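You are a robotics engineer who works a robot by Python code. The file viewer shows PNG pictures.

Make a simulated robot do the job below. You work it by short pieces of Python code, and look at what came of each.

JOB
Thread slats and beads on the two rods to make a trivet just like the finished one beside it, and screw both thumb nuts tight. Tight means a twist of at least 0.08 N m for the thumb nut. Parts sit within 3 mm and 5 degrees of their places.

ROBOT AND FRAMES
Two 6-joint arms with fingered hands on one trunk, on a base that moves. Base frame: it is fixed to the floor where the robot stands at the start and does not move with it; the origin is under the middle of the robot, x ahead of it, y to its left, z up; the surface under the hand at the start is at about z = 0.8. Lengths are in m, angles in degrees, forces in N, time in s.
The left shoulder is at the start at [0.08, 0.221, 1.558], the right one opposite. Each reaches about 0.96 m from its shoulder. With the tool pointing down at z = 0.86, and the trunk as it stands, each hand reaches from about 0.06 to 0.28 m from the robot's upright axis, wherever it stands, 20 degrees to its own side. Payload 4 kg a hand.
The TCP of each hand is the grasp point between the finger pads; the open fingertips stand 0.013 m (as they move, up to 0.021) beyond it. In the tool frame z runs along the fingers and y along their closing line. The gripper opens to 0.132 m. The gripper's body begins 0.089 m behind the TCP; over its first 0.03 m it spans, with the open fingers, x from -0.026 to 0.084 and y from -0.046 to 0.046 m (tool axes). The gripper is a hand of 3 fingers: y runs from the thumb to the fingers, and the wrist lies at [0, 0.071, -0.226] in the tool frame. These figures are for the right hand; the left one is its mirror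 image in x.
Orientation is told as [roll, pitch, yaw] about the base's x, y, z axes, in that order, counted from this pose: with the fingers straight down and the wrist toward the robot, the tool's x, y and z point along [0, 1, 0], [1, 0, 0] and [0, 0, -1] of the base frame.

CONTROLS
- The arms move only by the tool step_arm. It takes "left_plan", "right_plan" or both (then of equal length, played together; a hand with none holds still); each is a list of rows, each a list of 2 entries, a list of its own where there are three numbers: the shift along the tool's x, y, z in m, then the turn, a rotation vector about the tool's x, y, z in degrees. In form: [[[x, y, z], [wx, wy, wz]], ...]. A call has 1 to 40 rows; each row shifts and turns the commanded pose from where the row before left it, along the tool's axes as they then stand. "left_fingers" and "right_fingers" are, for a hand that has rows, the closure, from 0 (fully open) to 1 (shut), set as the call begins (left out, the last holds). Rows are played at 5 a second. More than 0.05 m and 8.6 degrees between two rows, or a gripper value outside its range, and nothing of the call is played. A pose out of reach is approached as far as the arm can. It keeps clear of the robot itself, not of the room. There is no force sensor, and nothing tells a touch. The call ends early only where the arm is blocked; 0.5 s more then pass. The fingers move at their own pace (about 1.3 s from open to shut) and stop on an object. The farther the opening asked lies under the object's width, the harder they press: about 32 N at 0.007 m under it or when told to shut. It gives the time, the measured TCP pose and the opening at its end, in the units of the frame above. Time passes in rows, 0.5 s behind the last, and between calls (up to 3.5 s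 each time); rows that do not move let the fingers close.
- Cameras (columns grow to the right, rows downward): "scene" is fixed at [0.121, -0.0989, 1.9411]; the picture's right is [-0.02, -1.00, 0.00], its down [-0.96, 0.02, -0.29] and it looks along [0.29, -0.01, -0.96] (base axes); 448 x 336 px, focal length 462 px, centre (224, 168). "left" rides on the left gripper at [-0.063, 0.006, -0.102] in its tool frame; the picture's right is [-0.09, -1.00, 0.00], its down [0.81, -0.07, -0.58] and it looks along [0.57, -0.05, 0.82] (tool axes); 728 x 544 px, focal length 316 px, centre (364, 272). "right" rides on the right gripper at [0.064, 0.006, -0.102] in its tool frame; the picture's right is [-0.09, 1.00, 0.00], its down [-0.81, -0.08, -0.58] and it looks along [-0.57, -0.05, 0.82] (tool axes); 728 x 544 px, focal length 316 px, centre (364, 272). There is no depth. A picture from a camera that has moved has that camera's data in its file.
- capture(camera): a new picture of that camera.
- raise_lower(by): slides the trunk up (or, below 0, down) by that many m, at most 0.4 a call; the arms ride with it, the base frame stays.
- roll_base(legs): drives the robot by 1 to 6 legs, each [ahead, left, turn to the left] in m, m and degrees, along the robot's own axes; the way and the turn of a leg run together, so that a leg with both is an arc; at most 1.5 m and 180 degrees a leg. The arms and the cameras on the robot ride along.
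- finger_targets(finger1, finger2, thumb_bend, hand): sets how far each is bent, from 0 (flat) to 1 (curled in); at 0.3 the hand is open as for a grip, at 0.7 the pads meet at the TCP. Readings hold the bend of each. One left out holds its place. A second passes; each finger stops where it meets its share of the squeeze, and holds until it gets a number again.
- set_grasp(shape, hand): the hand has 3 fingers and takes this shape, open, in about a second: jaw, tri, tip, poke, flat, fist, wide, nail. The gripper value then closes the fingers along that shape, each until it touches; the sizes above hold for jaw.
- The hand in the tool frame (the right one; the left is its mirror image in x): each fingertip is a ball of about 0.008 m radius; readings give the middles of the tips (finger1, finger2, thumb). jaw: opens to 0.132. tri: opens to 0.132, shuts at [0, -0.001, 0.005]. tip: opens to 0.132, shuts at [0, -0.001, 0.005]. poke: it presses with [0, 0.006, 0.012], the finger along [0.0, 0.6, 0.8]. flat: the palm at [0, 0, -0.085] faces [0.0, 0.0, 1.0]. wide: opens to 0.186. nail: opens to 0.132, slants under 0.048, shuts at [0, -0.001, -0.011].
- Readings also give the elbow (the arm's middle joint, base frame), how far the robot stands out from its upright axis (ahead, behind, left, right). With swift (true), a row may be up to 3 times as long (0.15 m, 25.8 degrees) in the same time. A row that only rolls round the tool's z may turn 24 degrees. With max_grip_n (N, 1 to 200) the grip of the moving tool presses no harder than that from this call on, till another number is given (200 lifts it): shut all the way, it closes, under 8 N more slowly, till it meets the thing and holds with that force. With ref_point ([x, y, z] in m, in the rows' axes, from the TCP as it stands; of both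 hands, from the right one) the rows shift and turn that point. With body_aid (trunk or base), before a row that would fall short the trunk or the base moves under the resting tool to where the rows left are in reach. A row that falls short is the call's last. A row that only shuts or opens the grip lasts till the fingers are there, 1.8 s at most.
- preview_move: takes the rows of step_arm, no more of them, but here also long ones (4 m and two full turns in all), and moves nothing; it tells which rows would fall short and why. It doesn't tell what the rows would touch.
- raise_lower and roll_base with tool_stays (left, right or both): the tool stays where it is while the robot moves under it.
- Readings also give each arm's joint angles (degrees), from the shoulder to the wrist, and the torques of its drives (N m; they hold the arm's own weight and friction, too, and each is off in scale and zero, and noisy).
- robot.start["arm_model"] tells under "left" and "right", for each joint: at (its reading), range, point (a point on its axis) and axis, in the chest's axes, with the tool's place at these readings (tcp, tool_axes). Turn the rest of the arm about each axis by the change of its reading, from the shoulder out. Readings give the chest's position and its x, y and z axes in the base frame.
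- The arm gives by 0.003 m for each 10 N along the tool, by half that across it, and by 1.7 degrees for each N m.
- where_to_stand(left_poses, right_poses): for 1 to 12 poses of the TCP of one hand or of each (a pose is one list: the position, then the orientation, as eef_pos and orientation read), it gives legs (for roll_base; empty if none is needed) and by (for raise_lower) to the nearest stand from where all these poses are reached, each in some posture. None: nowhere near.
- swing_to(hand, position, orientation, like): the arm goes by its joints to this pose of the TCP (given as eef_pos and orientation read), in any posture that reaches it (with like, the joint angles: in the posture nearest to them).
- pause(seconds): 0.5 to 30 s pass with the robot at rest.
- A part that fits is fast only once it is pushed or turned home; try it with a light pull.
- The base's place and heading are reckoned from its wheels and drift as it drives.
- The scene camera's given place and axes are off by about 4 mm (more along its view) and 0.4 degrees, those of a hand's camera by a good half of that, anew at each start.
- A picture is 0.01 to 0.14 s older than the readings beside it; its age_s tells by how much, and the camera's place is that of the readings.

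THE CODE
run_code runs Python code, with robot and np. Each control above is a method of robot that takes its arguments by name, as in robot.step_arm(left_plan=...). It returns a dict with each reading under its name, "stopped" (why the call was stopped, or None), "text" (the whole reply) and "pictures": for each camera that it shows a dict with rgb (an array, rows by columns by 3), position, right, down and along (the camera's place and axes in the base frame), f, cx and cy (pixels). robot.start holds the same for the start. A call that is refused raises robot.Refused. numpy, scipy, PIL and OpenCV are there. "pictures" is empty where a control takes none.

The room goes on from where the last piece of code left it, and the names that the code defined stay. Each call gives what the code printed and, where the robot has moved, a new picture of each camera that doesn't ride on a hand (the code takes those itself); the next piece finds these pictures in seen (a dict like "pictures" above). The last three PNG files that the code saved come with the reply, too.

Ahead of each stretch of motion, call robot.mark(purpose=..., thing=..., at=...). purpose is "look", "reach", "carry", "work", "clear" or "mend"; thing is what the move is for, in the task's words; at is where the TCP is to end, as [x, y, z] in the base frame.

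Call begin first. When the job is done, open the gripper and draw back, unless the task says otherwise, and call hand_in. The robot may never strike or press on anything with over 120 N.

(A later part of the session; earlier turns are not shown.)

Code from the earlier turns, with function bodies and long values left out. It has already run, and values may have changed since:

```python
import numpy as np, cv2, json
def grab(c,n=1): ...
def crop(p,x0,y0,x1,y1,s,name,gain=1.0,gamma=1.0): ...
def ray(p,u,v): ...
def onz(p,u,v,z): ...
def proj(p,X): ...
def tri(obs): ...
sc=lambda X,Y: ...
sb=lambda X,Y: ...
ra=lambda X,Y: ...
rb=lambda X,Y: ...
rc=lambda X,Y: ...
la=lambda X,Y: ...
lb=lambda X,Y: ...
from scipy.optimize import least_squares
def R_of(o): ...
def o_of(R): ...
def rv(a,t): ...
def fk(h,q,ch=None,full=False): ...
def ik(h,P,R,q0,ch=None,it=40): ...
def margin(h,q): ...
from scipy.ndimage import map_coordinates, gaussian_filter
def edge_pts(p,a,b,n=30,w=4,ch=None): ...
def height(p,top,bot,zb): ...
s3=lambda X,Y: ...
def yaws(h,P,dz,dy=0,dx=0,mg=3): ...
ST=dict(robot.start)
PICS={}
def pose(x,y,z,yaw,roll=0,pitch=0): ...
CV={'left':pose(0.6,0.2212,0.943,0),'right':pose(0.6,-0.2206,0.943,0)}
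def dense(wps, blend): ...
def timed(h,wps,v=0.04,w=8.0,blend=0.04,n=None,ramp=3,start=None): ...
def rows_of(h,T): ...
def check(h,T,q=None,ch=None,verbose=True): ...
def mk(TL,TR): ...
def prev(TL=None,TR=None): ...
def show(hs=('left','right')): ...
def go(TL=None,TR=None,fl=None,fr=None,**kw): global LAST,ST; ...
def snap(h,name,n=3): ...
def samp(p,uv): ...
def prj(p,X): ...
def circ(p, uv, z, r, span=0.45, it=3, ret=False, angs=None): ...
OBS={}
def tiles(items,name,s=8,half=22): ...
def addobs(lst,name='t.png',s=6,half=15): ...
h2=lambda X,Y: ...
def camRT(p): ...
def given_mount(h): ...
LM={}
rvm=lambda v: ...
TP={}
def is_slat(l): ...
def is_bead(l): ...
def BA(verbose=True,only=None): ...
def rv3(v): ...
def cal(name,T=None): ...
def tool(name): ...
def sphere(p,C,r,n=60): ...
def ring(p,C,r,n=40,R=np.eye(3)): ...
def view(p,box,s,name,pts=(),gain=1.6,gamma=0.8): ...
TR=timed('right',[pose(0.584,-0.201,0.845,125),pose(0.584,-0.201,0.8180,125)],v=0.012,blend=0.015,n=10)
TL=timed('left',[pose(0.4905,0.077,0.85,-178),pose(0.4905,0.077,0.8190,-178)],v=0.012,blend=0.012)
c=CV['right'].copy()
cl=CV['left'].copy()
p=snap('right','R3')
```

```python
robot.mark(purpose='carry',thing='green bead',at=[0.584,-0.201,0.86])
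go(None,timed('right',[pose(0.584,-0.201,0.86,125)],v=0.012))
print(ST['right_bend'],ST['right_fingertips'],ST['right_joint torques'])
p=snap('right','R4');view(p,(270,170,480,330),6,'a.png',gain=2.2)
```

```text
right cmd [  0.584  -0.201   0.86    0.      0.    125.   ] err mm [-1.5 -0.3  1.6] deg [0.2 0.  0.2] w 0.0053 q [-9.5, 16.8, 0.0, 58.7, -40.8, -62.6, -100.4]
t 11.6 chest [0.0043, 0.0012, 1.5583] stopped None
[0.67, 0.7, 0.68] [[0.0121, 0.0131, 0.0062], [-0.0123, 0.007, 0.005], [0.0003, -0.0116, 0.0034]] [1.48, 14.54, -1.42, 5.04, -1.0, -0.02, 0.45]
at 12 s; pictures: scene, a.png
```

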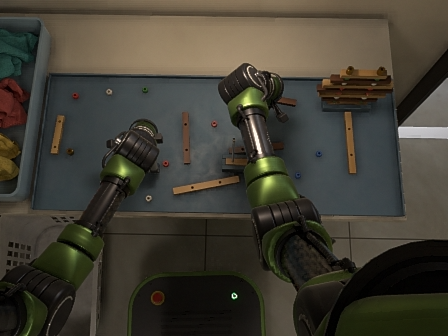

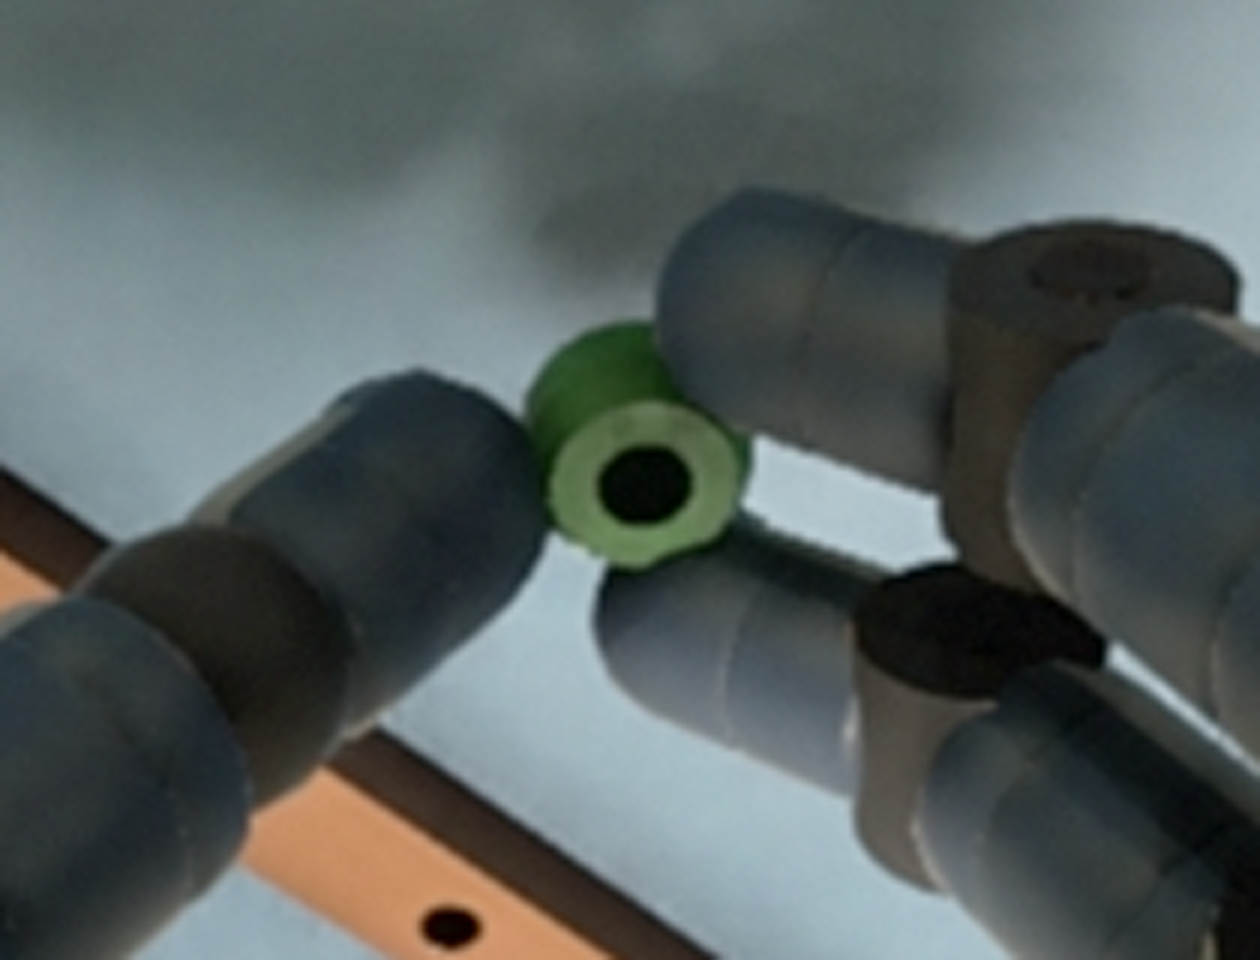

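```python
p=cal('L2');X=LM['W3']
view(p,(30,155,115,225),14,'a.png',[ring(p,X,0.00325,80),ring(p,X,0.0063,80),np.r_[ring(p,X-[0,0,.0036],0.008,80),ring(p,X-[0,0,.0084],0.008,80)],ring(p,X-[0,0,.012],0.0063,80)],1.5)
p=cal('L2');X=LM['R3']
view(p,(285,270,340,325),18,'b.png',[ring(p,X,0.00325,80),ring(p,X,0.0063,80),np.r_[ring(p,X-[0,0,.0036],0.008,80),ring(p,X-[0,0,.0084],0.008,80)],ring(p,X-[0,0,.012],0.0063,80)],2)
p=cal('L2');X=LM['R4']
view(p,(434,424,476,466),22,'c.png',[ring(p,X,0.00325,80),ring(p,X,0.0063,80),np.r_[ring(p,X-[0,0,.0036],0.008,80),ring(p,X-[0,0,.0084],0.008,80)],ring(p,X-[0,0,.012],0.0063,80)],2)
```

```text
at 12 s; pictures: a.png, b.png, c.png
```

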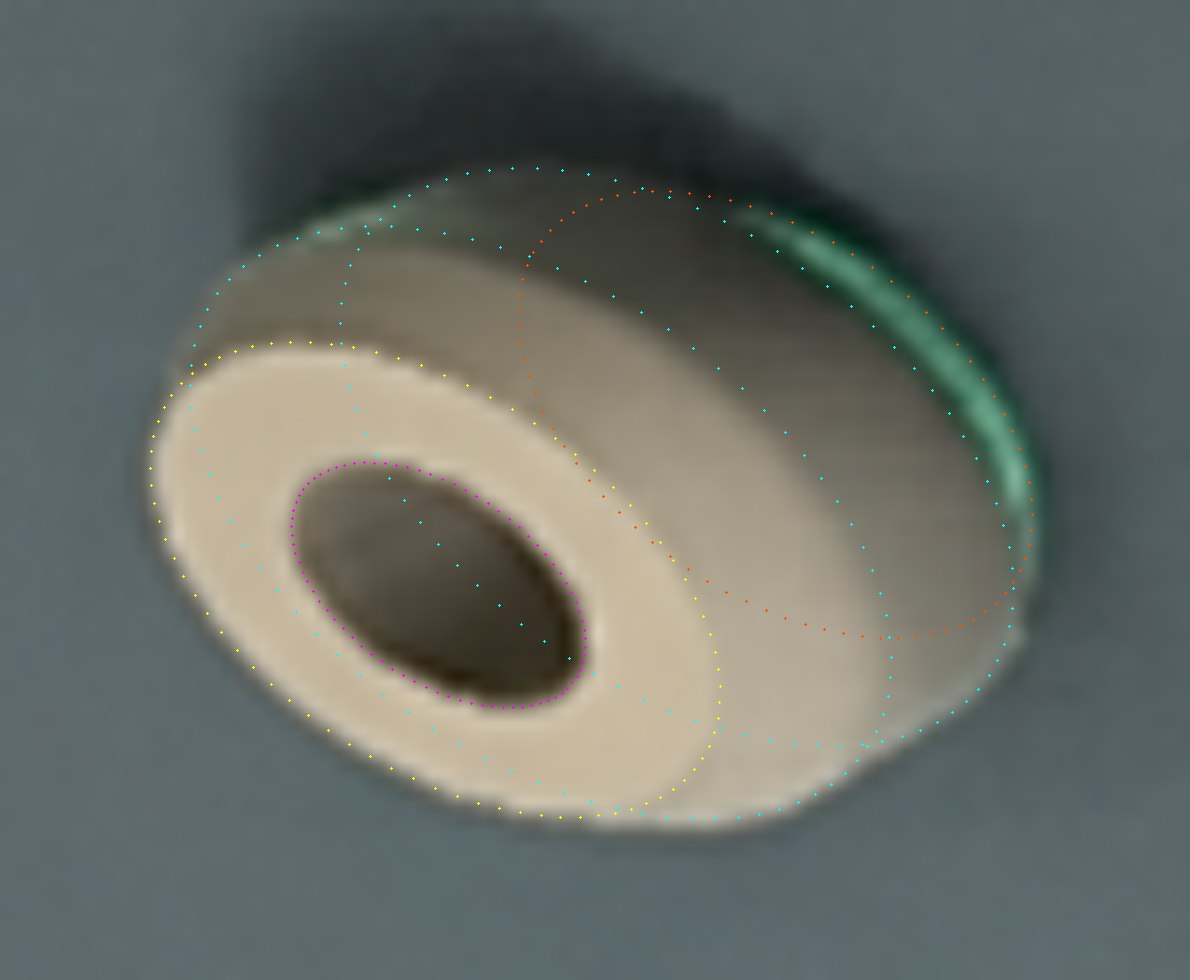

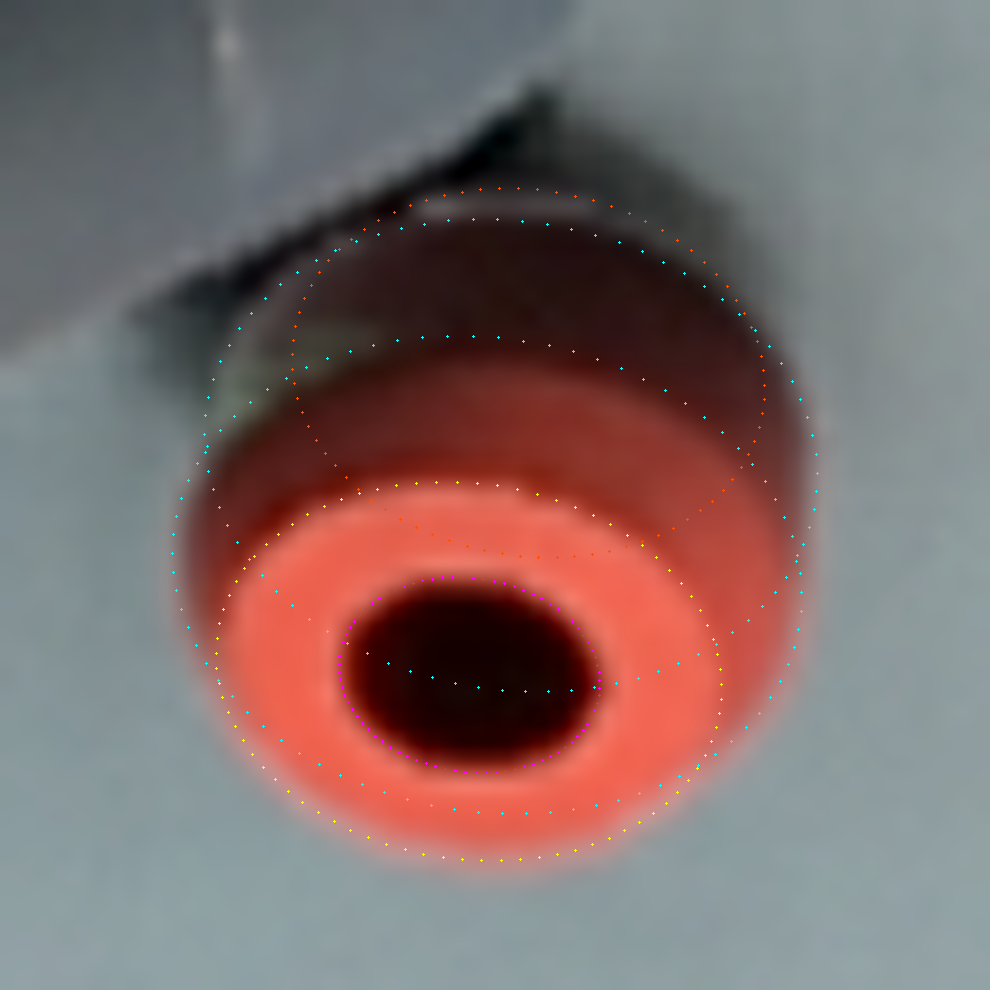

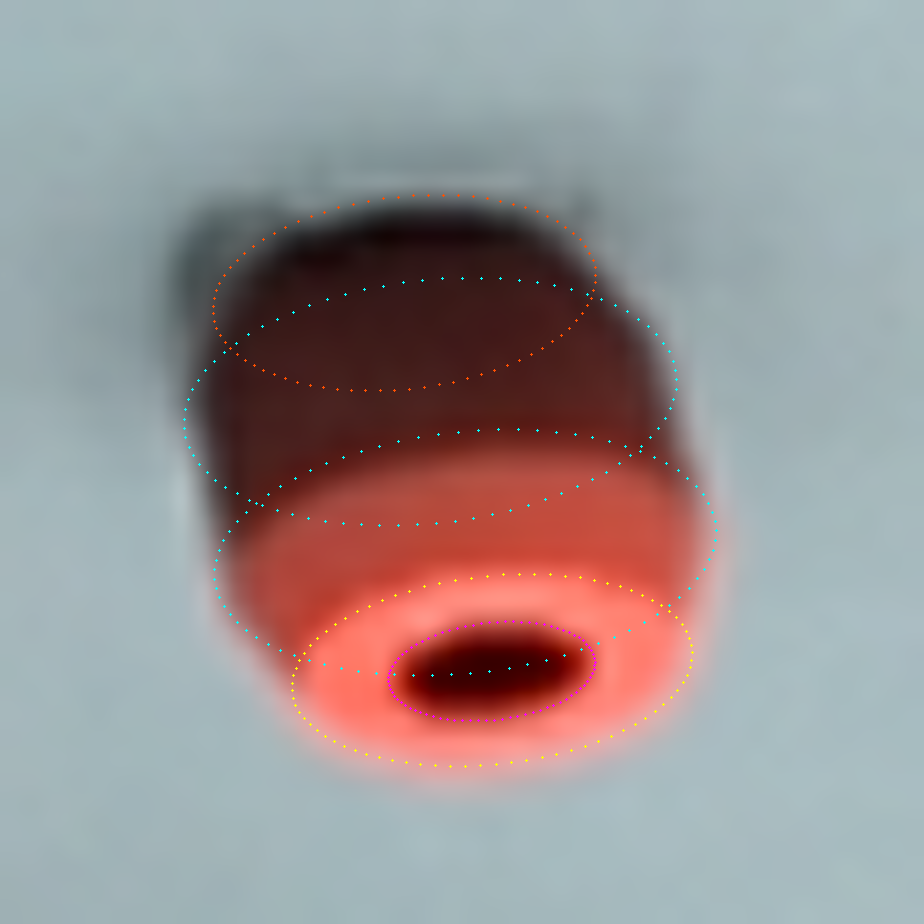

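```python
BEAD=dict(hole=0.00325,rings=[(0.0063,0),(0.0079,0.0032),(0.0079,0.0088),(0.0063,0.012)],h=0.012)
def edge_search(p,uv,nn,w=2.5,sig=0.35):
    s=np.arange(-w-1,w+1.01,0.125)
    pr=samp(p,uv[:,None,:]+nn[:,None,:]*s[None,:,None])
    pr=gaussian_filter(pr,(0,sig/0.125,0),mode='nearest')
    g=np.linalg.norm(np.gradient(pr,axis=1),axis=2)*8
    gw=g*np.exp(-0.5*(s/(w*0.9))**2)[None];gw[:,np.abs(s)>w]=0
    i0=gw.argmax(1);msk=np.abs(np.arange(len(s))[None]-i0[:,None])<=7
    ww=g**4*msk+1e-12
    return (ww*s).sum(1)/ww.sum(1),g[np.arange(len(g)),i0]
def fitround(p,C0,model=BEAD,up=np.array([0,0,-1.]),tilt0=(0,0),zprior=None,tsig=6,ws=(4,3,2,1.5,1.5),occ=None,name=None,col=None):
    # p: picture in tool frame; C0 top centre; returns top centre, axis (toward bottom), tilt deg
    n=72;th=np.linspace(0,2*np.pi,n,endpoint=False);U=np.c_[np.cos(th),np.sin(th),0*th]
    rings=[(model['hole'],0)]+model['rings']
    def pts(x):
        R=rv3(np.radians([x[3],x[4],0]));return np.array([prj(p,x[:3]*1e-3+(U*r-up*d)@R.T) for r,d in rings])
    x=np.r_[np.array(C0)*1e3,tilt0].astype(float)
    for w in ws:
        Q=pts(x);t=np.roll(Q,-1,1)-np.roll(Q,1,1);N=np.stack([t[...,1],-t[...,0]],-1);N/=np.linalg.norm(N,axis=-1,keepdims=True)
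        N*=np.sign(((Q-Q.mean(1,keepdims=True))*N).sum(-1))[...,None]
        hull=cv2.convexHull(Q[1:].reshape(-1,2).astype(np.float32),returnPoints=False).ravel()+n
        m=np.zeros(len(rings)*n,bool);m[:2*n]=True;m[hull]=True
        Qf=Q.reshape(-1,2);Nf=N.reshape(-1,2)
        if col:
            sgn=np.r_[np.ones(n),-np.ones(len(Qf)-n)][:,None]
            m&=col(samp(p,Qf+Nf*sgn*(w*0.6+0.8)))
        if occ: m&=~occ(Qf)
        d,g=edge_search(p,Qf[m],Nf[m],w);E=Qf[m]+Nf[m]*d[:,None];wt=np.clip(g/8,0,1)
        def f(x):
            r=((pts(x).reshape(-1,2)[m]-E)*Nf[m]).sum(1)*wt/0.3
            return np.r_[r,(x[3:]-tilt0)/tsig*2,[] if zprior is None else [(x[2]-zprior[0]*1e3)/(zprior[1]*1e3)*2]]
        s=least_squares(f,x,loss='cauchy',f_scale=1.0 if w<3 else 3);x=s.x
    R=rv3(np.radians([x[3],x[4],0]));ax=-R@up
    if name:
        c=prj(p,x[:3]*1e-3).astype(int);view(p,(c[0]-45,c[1]-45,c[0]+45,c[1]+30),10,name,[pts(x).reshape(-1,2)[m],E[wt>0.5]],2.0)
    print('top',x[:3].round(2),'tilt',x[3:].round(1),'bottom',(x[:3]+ax*model['h']*1e3).round(2),'med',np.median(np.abs(s.fun)).round(2),'n',m.sum())
    return x[:3]*1e-3,ax,x[3:]
isG=lambda c:(c[:,1]>1.12*c[:,2])&(c[:,1]>1.1*c[:,0])
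isR=lambda c:(c[:,0]>1.3*c[:,1])
isW=lambda c:(c[:,0]>1.02*c[:,2])
def toolpt(name,uv,z): return onz(tool(name),*uv,z)
fitround(tool('R2'),[0,0.0015,0.0054],col=isG,name='a.png')
fitround(tool('L2'),[0,0.0012,0.0059],col=isG)
fitround(tool('R3'),toolpt('R3',(270+630/6,170+485/6),0.0066),col=isG,name='b.png')
fitround(tool('R4'),toolpt('R4',(270+645/6,170+485/6),0.0066),col=isG,name='c.png')
```

```text
top [-0.52  1.5   6.27] tilt [0.3 1.1] bottom [-0.3   1.44 18.27] med 0.26 n 202
top [0.6  1.14 6.68] tilt [-0.3 -1. ] bottom [ 0.4   1.19 18.68] med 0.39 n 203
top [0.5  2.65 6.37] tilt [-0.2  0.6] bottom [ 0.63  2.7  18.37] med 0.37 n 191
top [0.26 3.58 6.58] tilt [ 3.8 -0.2] bottom [ 0.22  2.8  18.55] med 0.31 n 188
at 12 s; pictures: a.png, b.png, c.png
```

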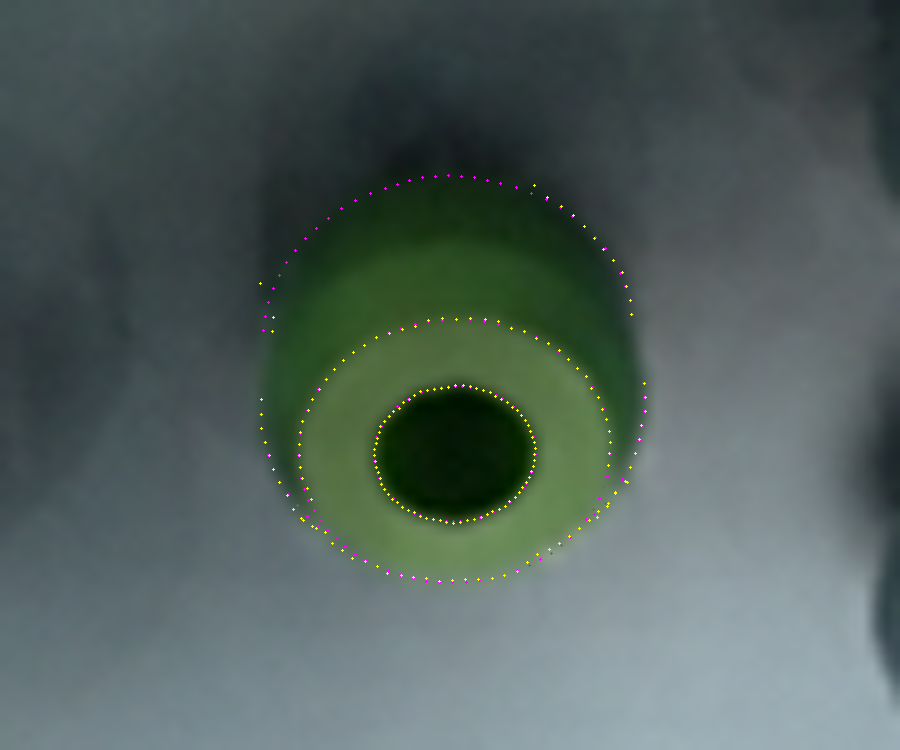

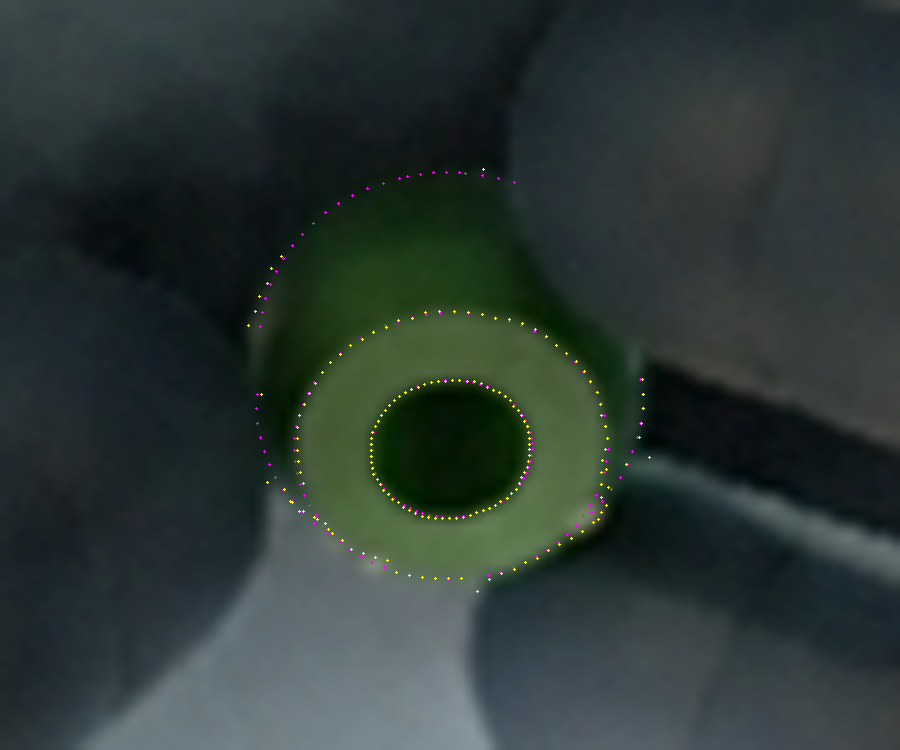

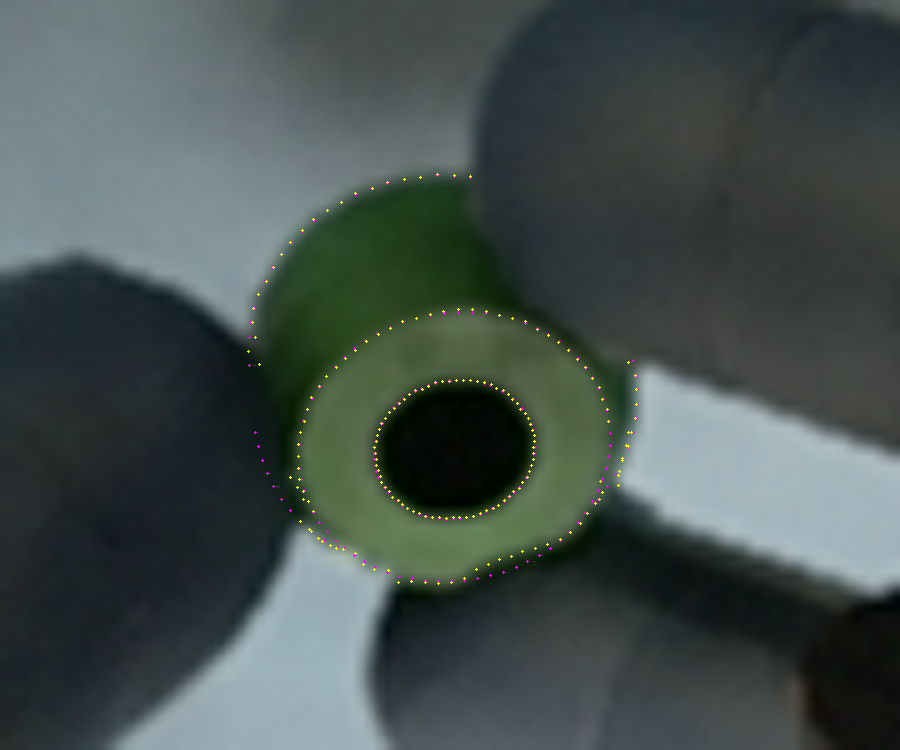

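```python
BEAD=dict(hole=0.00322,rings=[(0.00625,0),(0.00785,0.0032),(0.00785,0.0088),(0.00625,0.012)],h=0.012)
TR=timed('right',[pose(0.575,-0.2,1.045,150),pose(0.464,-0.198,1.04,164)],v=0.035,blend=0.08)
prev(None,TR)
Q=check('right',TR)
check('right',[pose(0.464,-0.198,z,164) for z in (1.02,0.98,0.94)],q=Q[-1])
robot.mark(purpose='carry',thing='green bead',at=[0.464,-0.198,1.04])
go(None,TR)
print(ST['right_bend'],ST['right_fingertips'],ST['right_joint torques'])
p=snap('right','R5');view(p,(0,0,728,544),2,'a.png',gain=1.5)
b=fitround(tool('R5'),[0.0007,0.0036,0.006],tilt0=(4,0),col=isG,name='b.png')
```

```text
right 11 rows; min margin 14.8 at 10 [  -7.   -8.    0.  118.  -15.  -73. -157.] end [  -7.   -8.    0.  118.  -15.  -73. -157.]
every row is in reach
right fingertips at the last pose, as now bent (base frame): [[0.446, -0.206, 1.035], [0.459, -0.185, 1.036], [0.474, -0.202, 1.037]]
right 11 rows; min margin 14.8 at 10 [  -7.   -8.    0.  118.  -15.  -73. -157.] end [  -7.   -8.    0.  118.  -15.  -73. -157.]
right 3 rows; min margin 15.8 at 0 [  -7.   -9.    0.  116.  -16.  -70. -156.] end [  -7.   -9.    0.  103.  -18.  -57. -152.]
right cmd [  0.464  -0.198   1.04    0.      0.    164.   ] err mm [-2.1  0.4  1.2] deg [-0.1  0.  -0. ] w 0.0047 q [-7.8, -8.5, 0.0, 119.1, -15.7, -73.6, -157.0]
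t 14.3 chest [0.0018, -0.0006, 1.558] stopped None
[0.67, 0.7, 0.68] [[0.0125, 0.0124, 0.0044], [-0.0122, 0.0067, 0.0056], [0.0003, -0.0116, 0.0034]] [1.84, 5.73, -1.07, 6.6, -0.7, 0.3, 0.33]
top [-0.77  3.41  7.63] tilt [4.4 3.4] bottom [-0.06  2.5  19.57] med 0.55 n 185
at 14 s; pictures: scene, a.png, b.png
```

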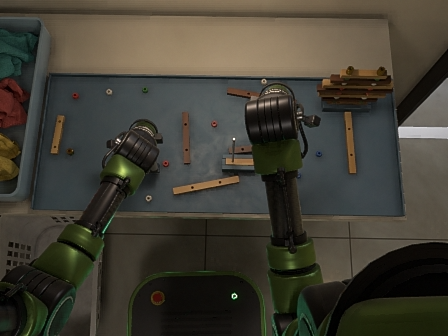

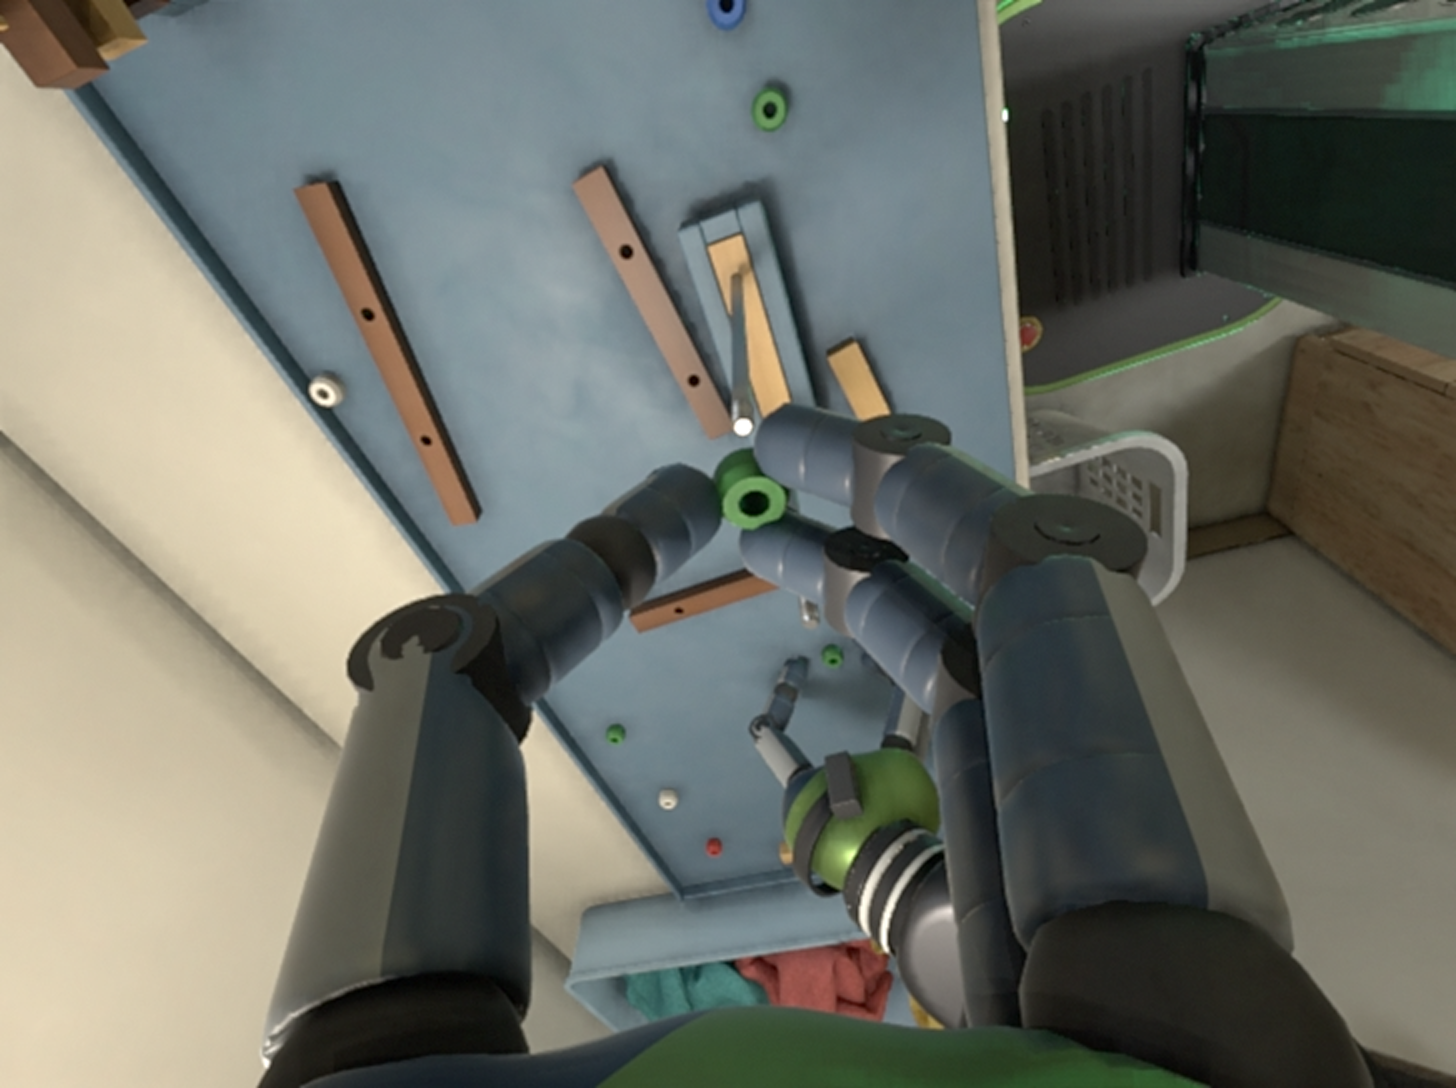

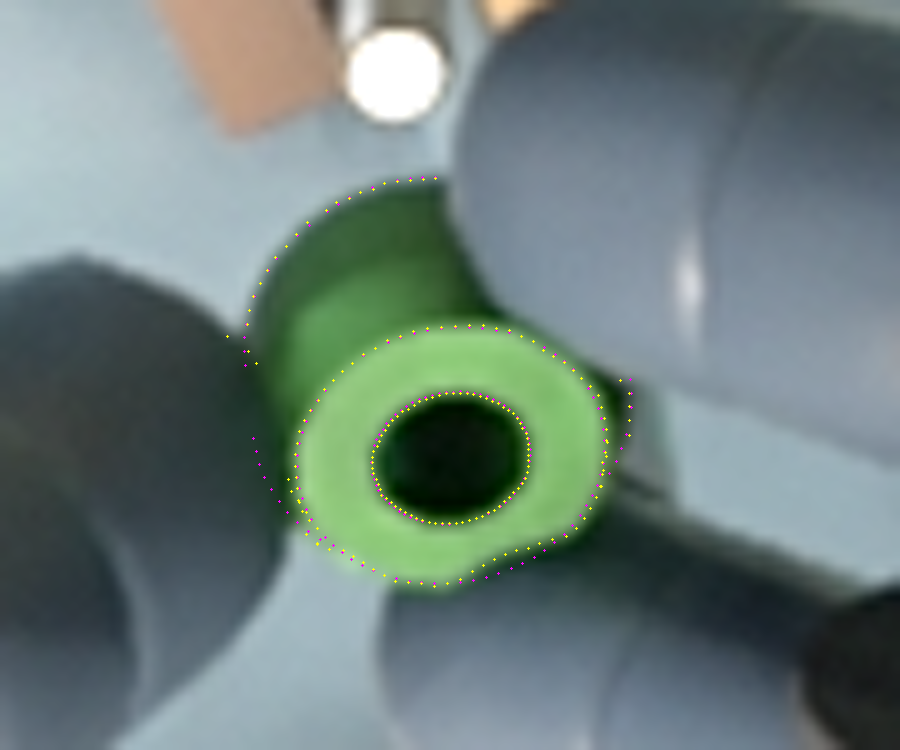

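```python
p=PICS['R5']
view(p,(335,110,400,225),9,'a.png',gain=1.0,gamma=1)
view(p,(390,290,420,322),25,'b.png',gain=1.0,gamma=1)
def auto(name,lms,show='t.png',sg=0.25):
    p=cal(name);lst=[]
    for l in lms:
        uv=prj(p,LM[l]);lst.append((name,l,tuple(uv)))
    addobs(lst,show)
auto('R5',['D2a','D2b','D3a','D3b','G4','W4','D1a'])
BA(False)
```

```text
R5 D2a [346.92 190.41] d 5.93 e 0.12
R5 D2b [313.14 125.9 ] d 6.22 e 0.16
R5 D3a [213.32 220.4 ] d 5.26 e 0.20
R5 D3b [183.97 157.06] d 5.99 e 0.12
R5 G4 [385.04  55.02] d 5.83 e 0.08
R5 W4 [161.57 197.15] d 5.34 e 0.24
R5 D1a [339.23 305.28] d 4.93 e 0.08
GL {'zb': np.float64(0.8168), 'zs': np.float64(0.8176), 'sp': np.float64(0.07)} [1.6616 1.648  0.1357] rms 0.06468533216285838 big {}
mount [-0.0634  0.0073 -0.1016] [ 1.   1.3  0.7  1.9 -0.   0.9] [0.5 0.7 1.7 1.9 2.  2. ] [ 0.0666  0.004  -0.1021] [ 3.1 -1.5 -0.6 -0.8  0.7 -3.4] [0.5 0.5 1.7 1.4 1.8 1.8]
at 14 s; pictures: a.png, b.png, t.png
```

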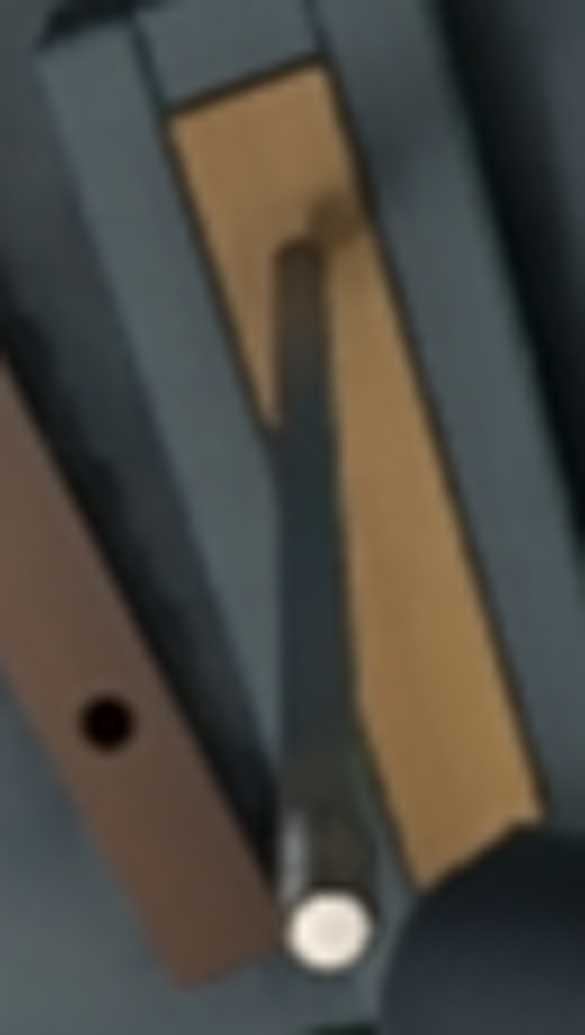

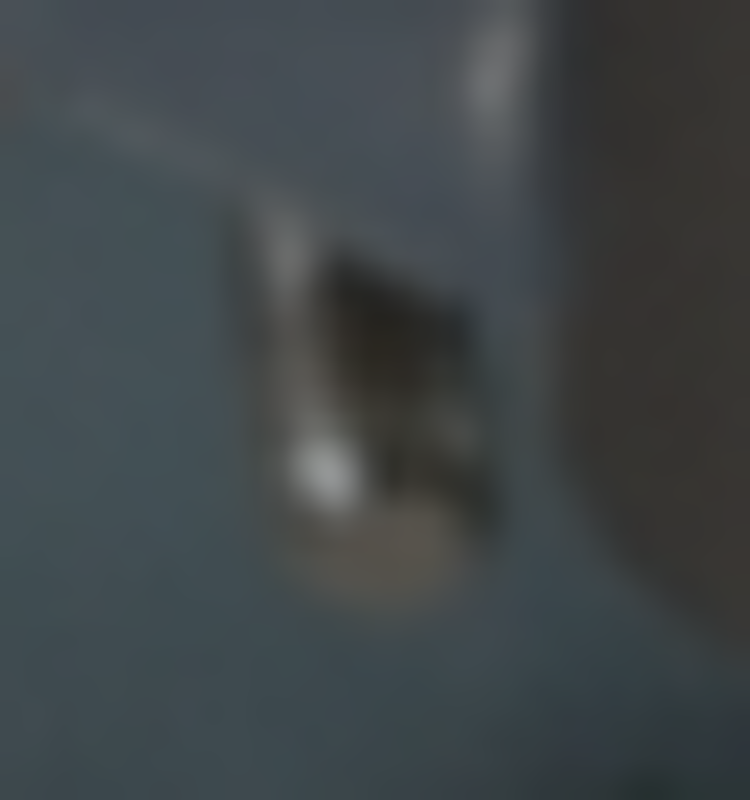

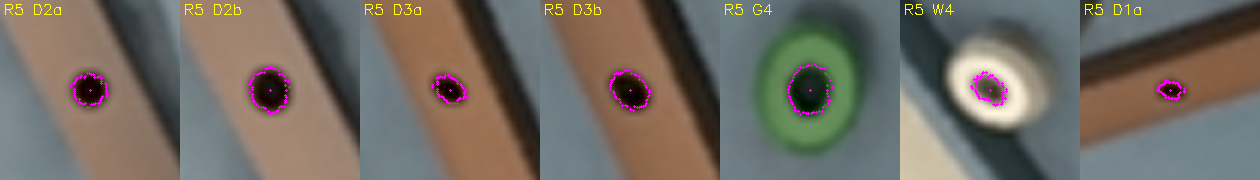

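```python
def lin(p):
    q=dict(p);q['f32']=((p['f32']/255)**2.2*255*2.5);return q
LM['tipL']=np.array([0.4605,-0.1262,0.992]);LM['tipR']=np.array([0.4567,-0.1962,0.992])
RODR=0.0025
def rodsil(p,X,zs,r=RODR):
    C=np.c_[np.full(len(zs),X[0]),np.full(len(zs),X[1]),zs];d=X[:2]-p['position'][:2];d/=np.linalg.norm(d);n=np.array([-d[1],d[0],0])
    return prj(p,C+n*r),prj(p,C-n*r),prj(p,C)
LOBS={}
def rodobs(name,rod,z0,z1,n=12,w=3.5):
    p=cal(name);zs=np.linspace(z0,z1,n);A,B,C=rodsil(p,LM[rod],zs)
    t=C[-1]-C[0];t/=np.linalg.norm(t);nn=np.array([-t[1],t[0]]);nn*=np.sign((A[0]-B[0])@nn);N=np.tile(nn,(n,1))
    def es(Q,N):
        d=[];g=[]
        for k in (-1,0,1):
            a,b=edge_search(p,Q+t*k,N,w);d.append(a);g.append(b)
        return np.median(d,0),np.median(g,0)
    da,ga=es(A,N);db,gb=es(B,-N)
    EA=A+N*da[:,None];EB=B-N*db[:,None];wd=np.abs((EA-EB)@nn)/np.abs((A-B)@nn)*2*RODR*1e3
    ok=(np.minimum(ga,gb)>2.0)&(np.abs(wd-np.median(wd))<0.4)
    print(name,rod,'width',np.median(wd).round(2),'off',((da-db)/2)[ok].round(1))
    LOBS[name,rod]=((EA+EB)/2)[ok]
    return EA[ok],EB[ok]
a=rodobs('R0','tipL',0.838,0.865)+rodobs('R0','tipR',0.838,0.945)
view(PICS['R0'],(0,0,200,260),4,'a.png',a)
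b=rodobs('R5','tipR',0.85,0.98)
view(PICS['R5'],(335,110,400,225),9,'b.png',b)
c=rodobs('L1','tipL',0.84,0.92)+rodobs('L1','tipR',0.838,0.88)
view(PICS['L1'],(0,330,130,490),7,'c.png',c,2.2)
```

```text
R0 tipL width 5.48 off [1.3 1.5 1.6 1.7 1.7 1.6 1.6 0.4 1.1 1. ]
R0 tipR width 4.9 off [3.7 3.3 3.6 3.7 3.8]
R5 tipR width 0.6 off [-0.9 -0.7 -0.9 -0.8 -0.7 -0.5 -0.2]
L1 tipL width 4.6 off [1.  1.4]
L1 tipR width 3.53 off [-1.7  2.1]
at 14 s; pictures: a.png, b.png, c.png
```

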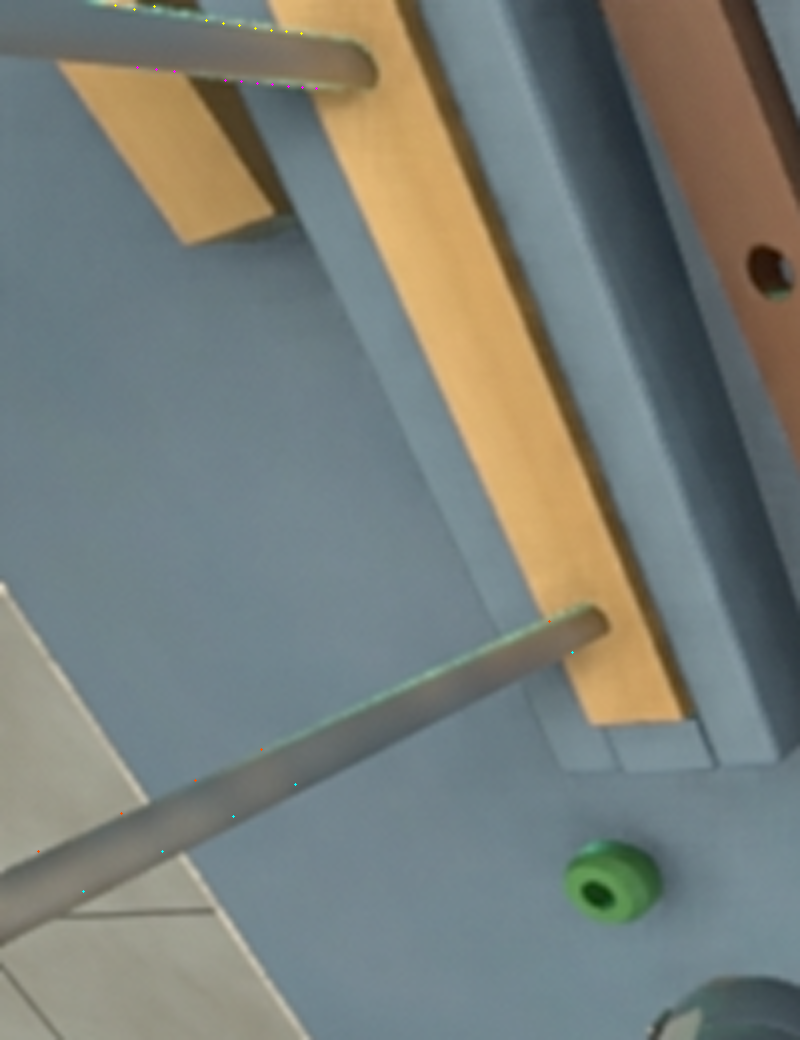

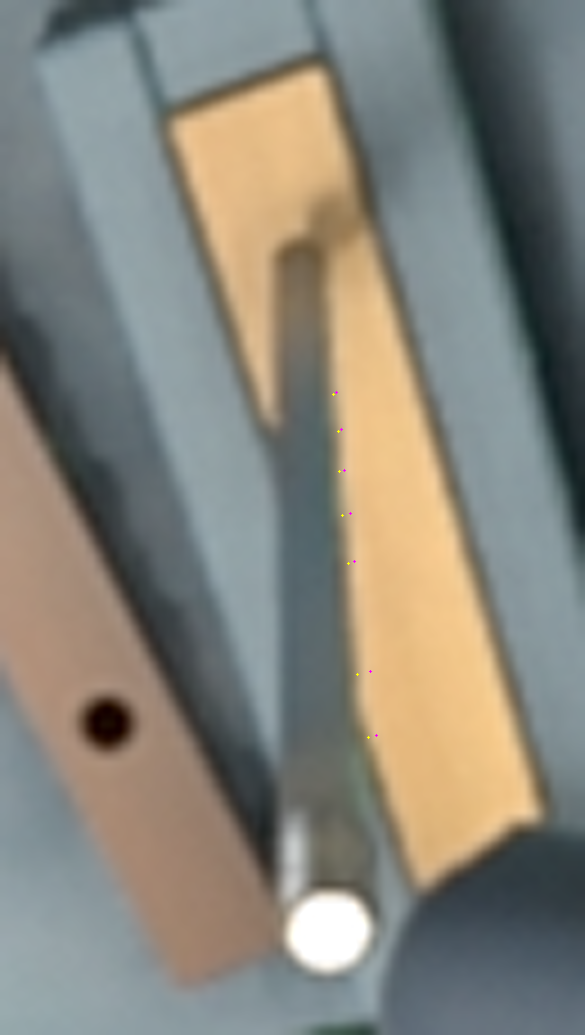

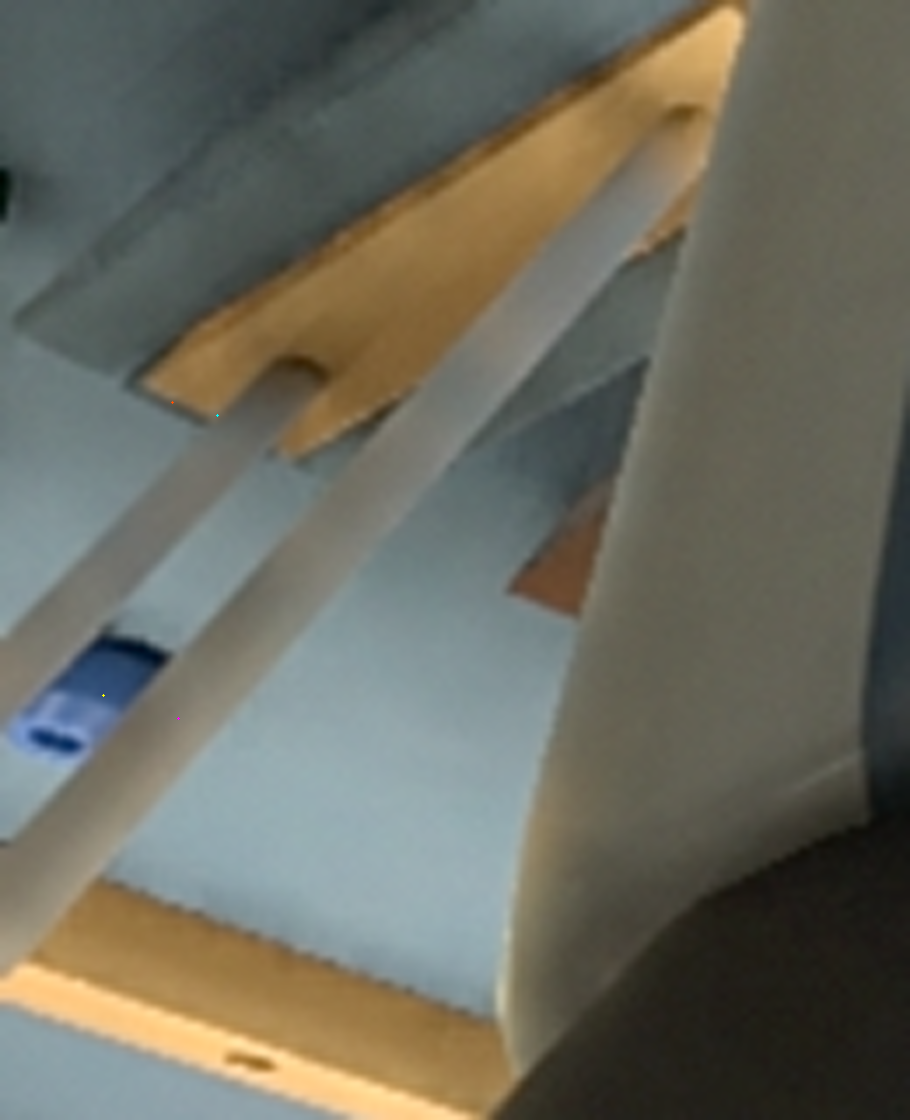

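```python
def linedist(p,X,uv):
    a,b=prj(p,np.array([[X[0],X[1],0.85],[X[0],X[1],0.93]]));t=(b-a)/np.linalg.norm(b-a);return (np.asarray(uv)-a)@np.array([-t[1],t[0]])
LOBS={('R0','tipL'):np.array([[300,60.5],[150,38.5]])/4,('R0','tipR'):np.array([[560,636],[250,780],[60,879]])/4,
 ('L1','tipL'):np.array([[600,222],[340,522],[60,860]])/7+[0,330],('L1','tipR'):np.array([[260,415],[130,548],[30,648]])/7+[0,330],
 ('R5','tipR'):np.array([[302,300],[314,600],[329,931]])/9+[335,110]}
OBS['R5','tipR']=(335+329/9,110+931/9,0.2);OBS['R5','tipL']=(390+383/25,290+560/25,0.4)
def fitrods():
    cs={k:cal(k) for k in {k[0] for k in LOBS}|{k[0] for k in OBS if k[1][:3]=='tip'}}
    def f(x):
        X={'tipL':x[[0,1,4]],'tipR':x[[2,3,4]]};r=[]
        for (pc,l),uv in LOBS.items(): r+=list(linedist(cs[pc],X[l],uv)/0.3/np.sqrt(max(1,len(uv)/2)))
        for (pc,l),o in OBS.items():
            if l[:3]=='tip': r+=list((prj(cs[pc],X[l])-o[:2])/o[2])
        return np.array(r)
    s=least_squares(f,np.r_[LM['tipL'][:2],LM['tipR']],x_scale=1e-3,loss='soft_l1');x=s.x
    LM['tipL']=x[[0,1,4]];LM['tipR']=x[[2,3,4]]
    print(x,'spacing',np.linalg.norm(x[:2]-x[2:4]),'yaw',np.degrees(np.arctan2(-(x[0]-x[2]),x[1]-x[3])),'sd',1e3*np.sqrt(np.diag(np.linalg.inv(s.jac.T@s.jac))));print(s.fun.round(1))
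fitrods()
a=rodobs('R0','tipL',0.838,0.865,w=1.5)+rodobs('R0','tipR',0.838,0.945,24,w=1.5)
view(PICS['R0'],(0,0,200,260),4,'a.png',a)
b=rodobs('R5','tipR',0.85,0.98,w=1.5)
c=rodobs('L1','tipL',0.84,0.92,24,w=1.5)+rodobs('L1','tipR',0.838,0.88,w=1.5)
view(PICS['L1'],(0,330,130,490),7,'c.png',c,2.2)
fitrods()
```

```text
[ 0.4631 -0.1271  0.46   -0.197   0.9967] spacing 0.0699497576467904 yaw -2.5653946443230735 sd [0.2824 0.1938 0.0833 0.1315 0.3093]
[-1.3  1.7 -0.5  3.2 -1.1  2.5  1.5 -3.5 -1.1 -0.3  1.  -0.7 -0.1  0.   0.  -0.1  1.   0. ]
R0 tipL width 5.35 off [ 0.3  0.4  0.4  0.5  0.7  0.6  0.4  0.6 -0.6]
R0 tipR width 4.97 off [ 0.7  0.8  1.   0.8  0.8  0.8  0.8  0.9  0.8  0.8  0.9  0.8  1.   0.9  0.8 -0.3 -1.4]
R5 tipR width 5.34 off [ 0.   0.1 -0.   0.1 -0.2  0.1  0.1  0.1  0.1  0.5]
L1 tipL width 5.45 off [ 0.3  0.3  0.4  0.3  0.3  0.3  0.5  0.2  0.3  0.4  0.1  0.3  0.3  0.1  0.3  0.3  0.7 -1.1]
L1 tipR width 5.35 off [0.1 0.2 0.3 0.3 0.3 0.6]
[ 0.4633 -0.1273  0.46   -0.1972  0.997 ] spacing 0.06996481753186858 yaw -2.677879474056854 sd [0.1061 0.0937 0.0973 0.1096 0.3006]
[ 0.2  0.1  0.  -0.1 -0.3 -0.2  0.1 -0.2  1.8 -0.3 -0.4 -0.6 -0.5 -0.4 -0.4 -0.4 -0.5 -0.4 -0.3 -0.4 -0.3 -0.5 -0.4 -0.3  1.2  2.5 -0.1 -0.1 -0.1 -0.1 -0.
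 -0.1 -0.3  0.1 -0.1 -0.2  0.2  0.  -0.   0.3  0.1  0.  -0.3  1.6 -0.1 -0.3 -0.5 -0.6 -0.6 -1.2 -0.2 -0.3 -0.1 -0.2  0.2 -0.3 -0.4 -0.3 -0.4 -1.  -0.9 -0.4
  0.3  0.6]
at 14 s; pictures: a.png, c.png
```

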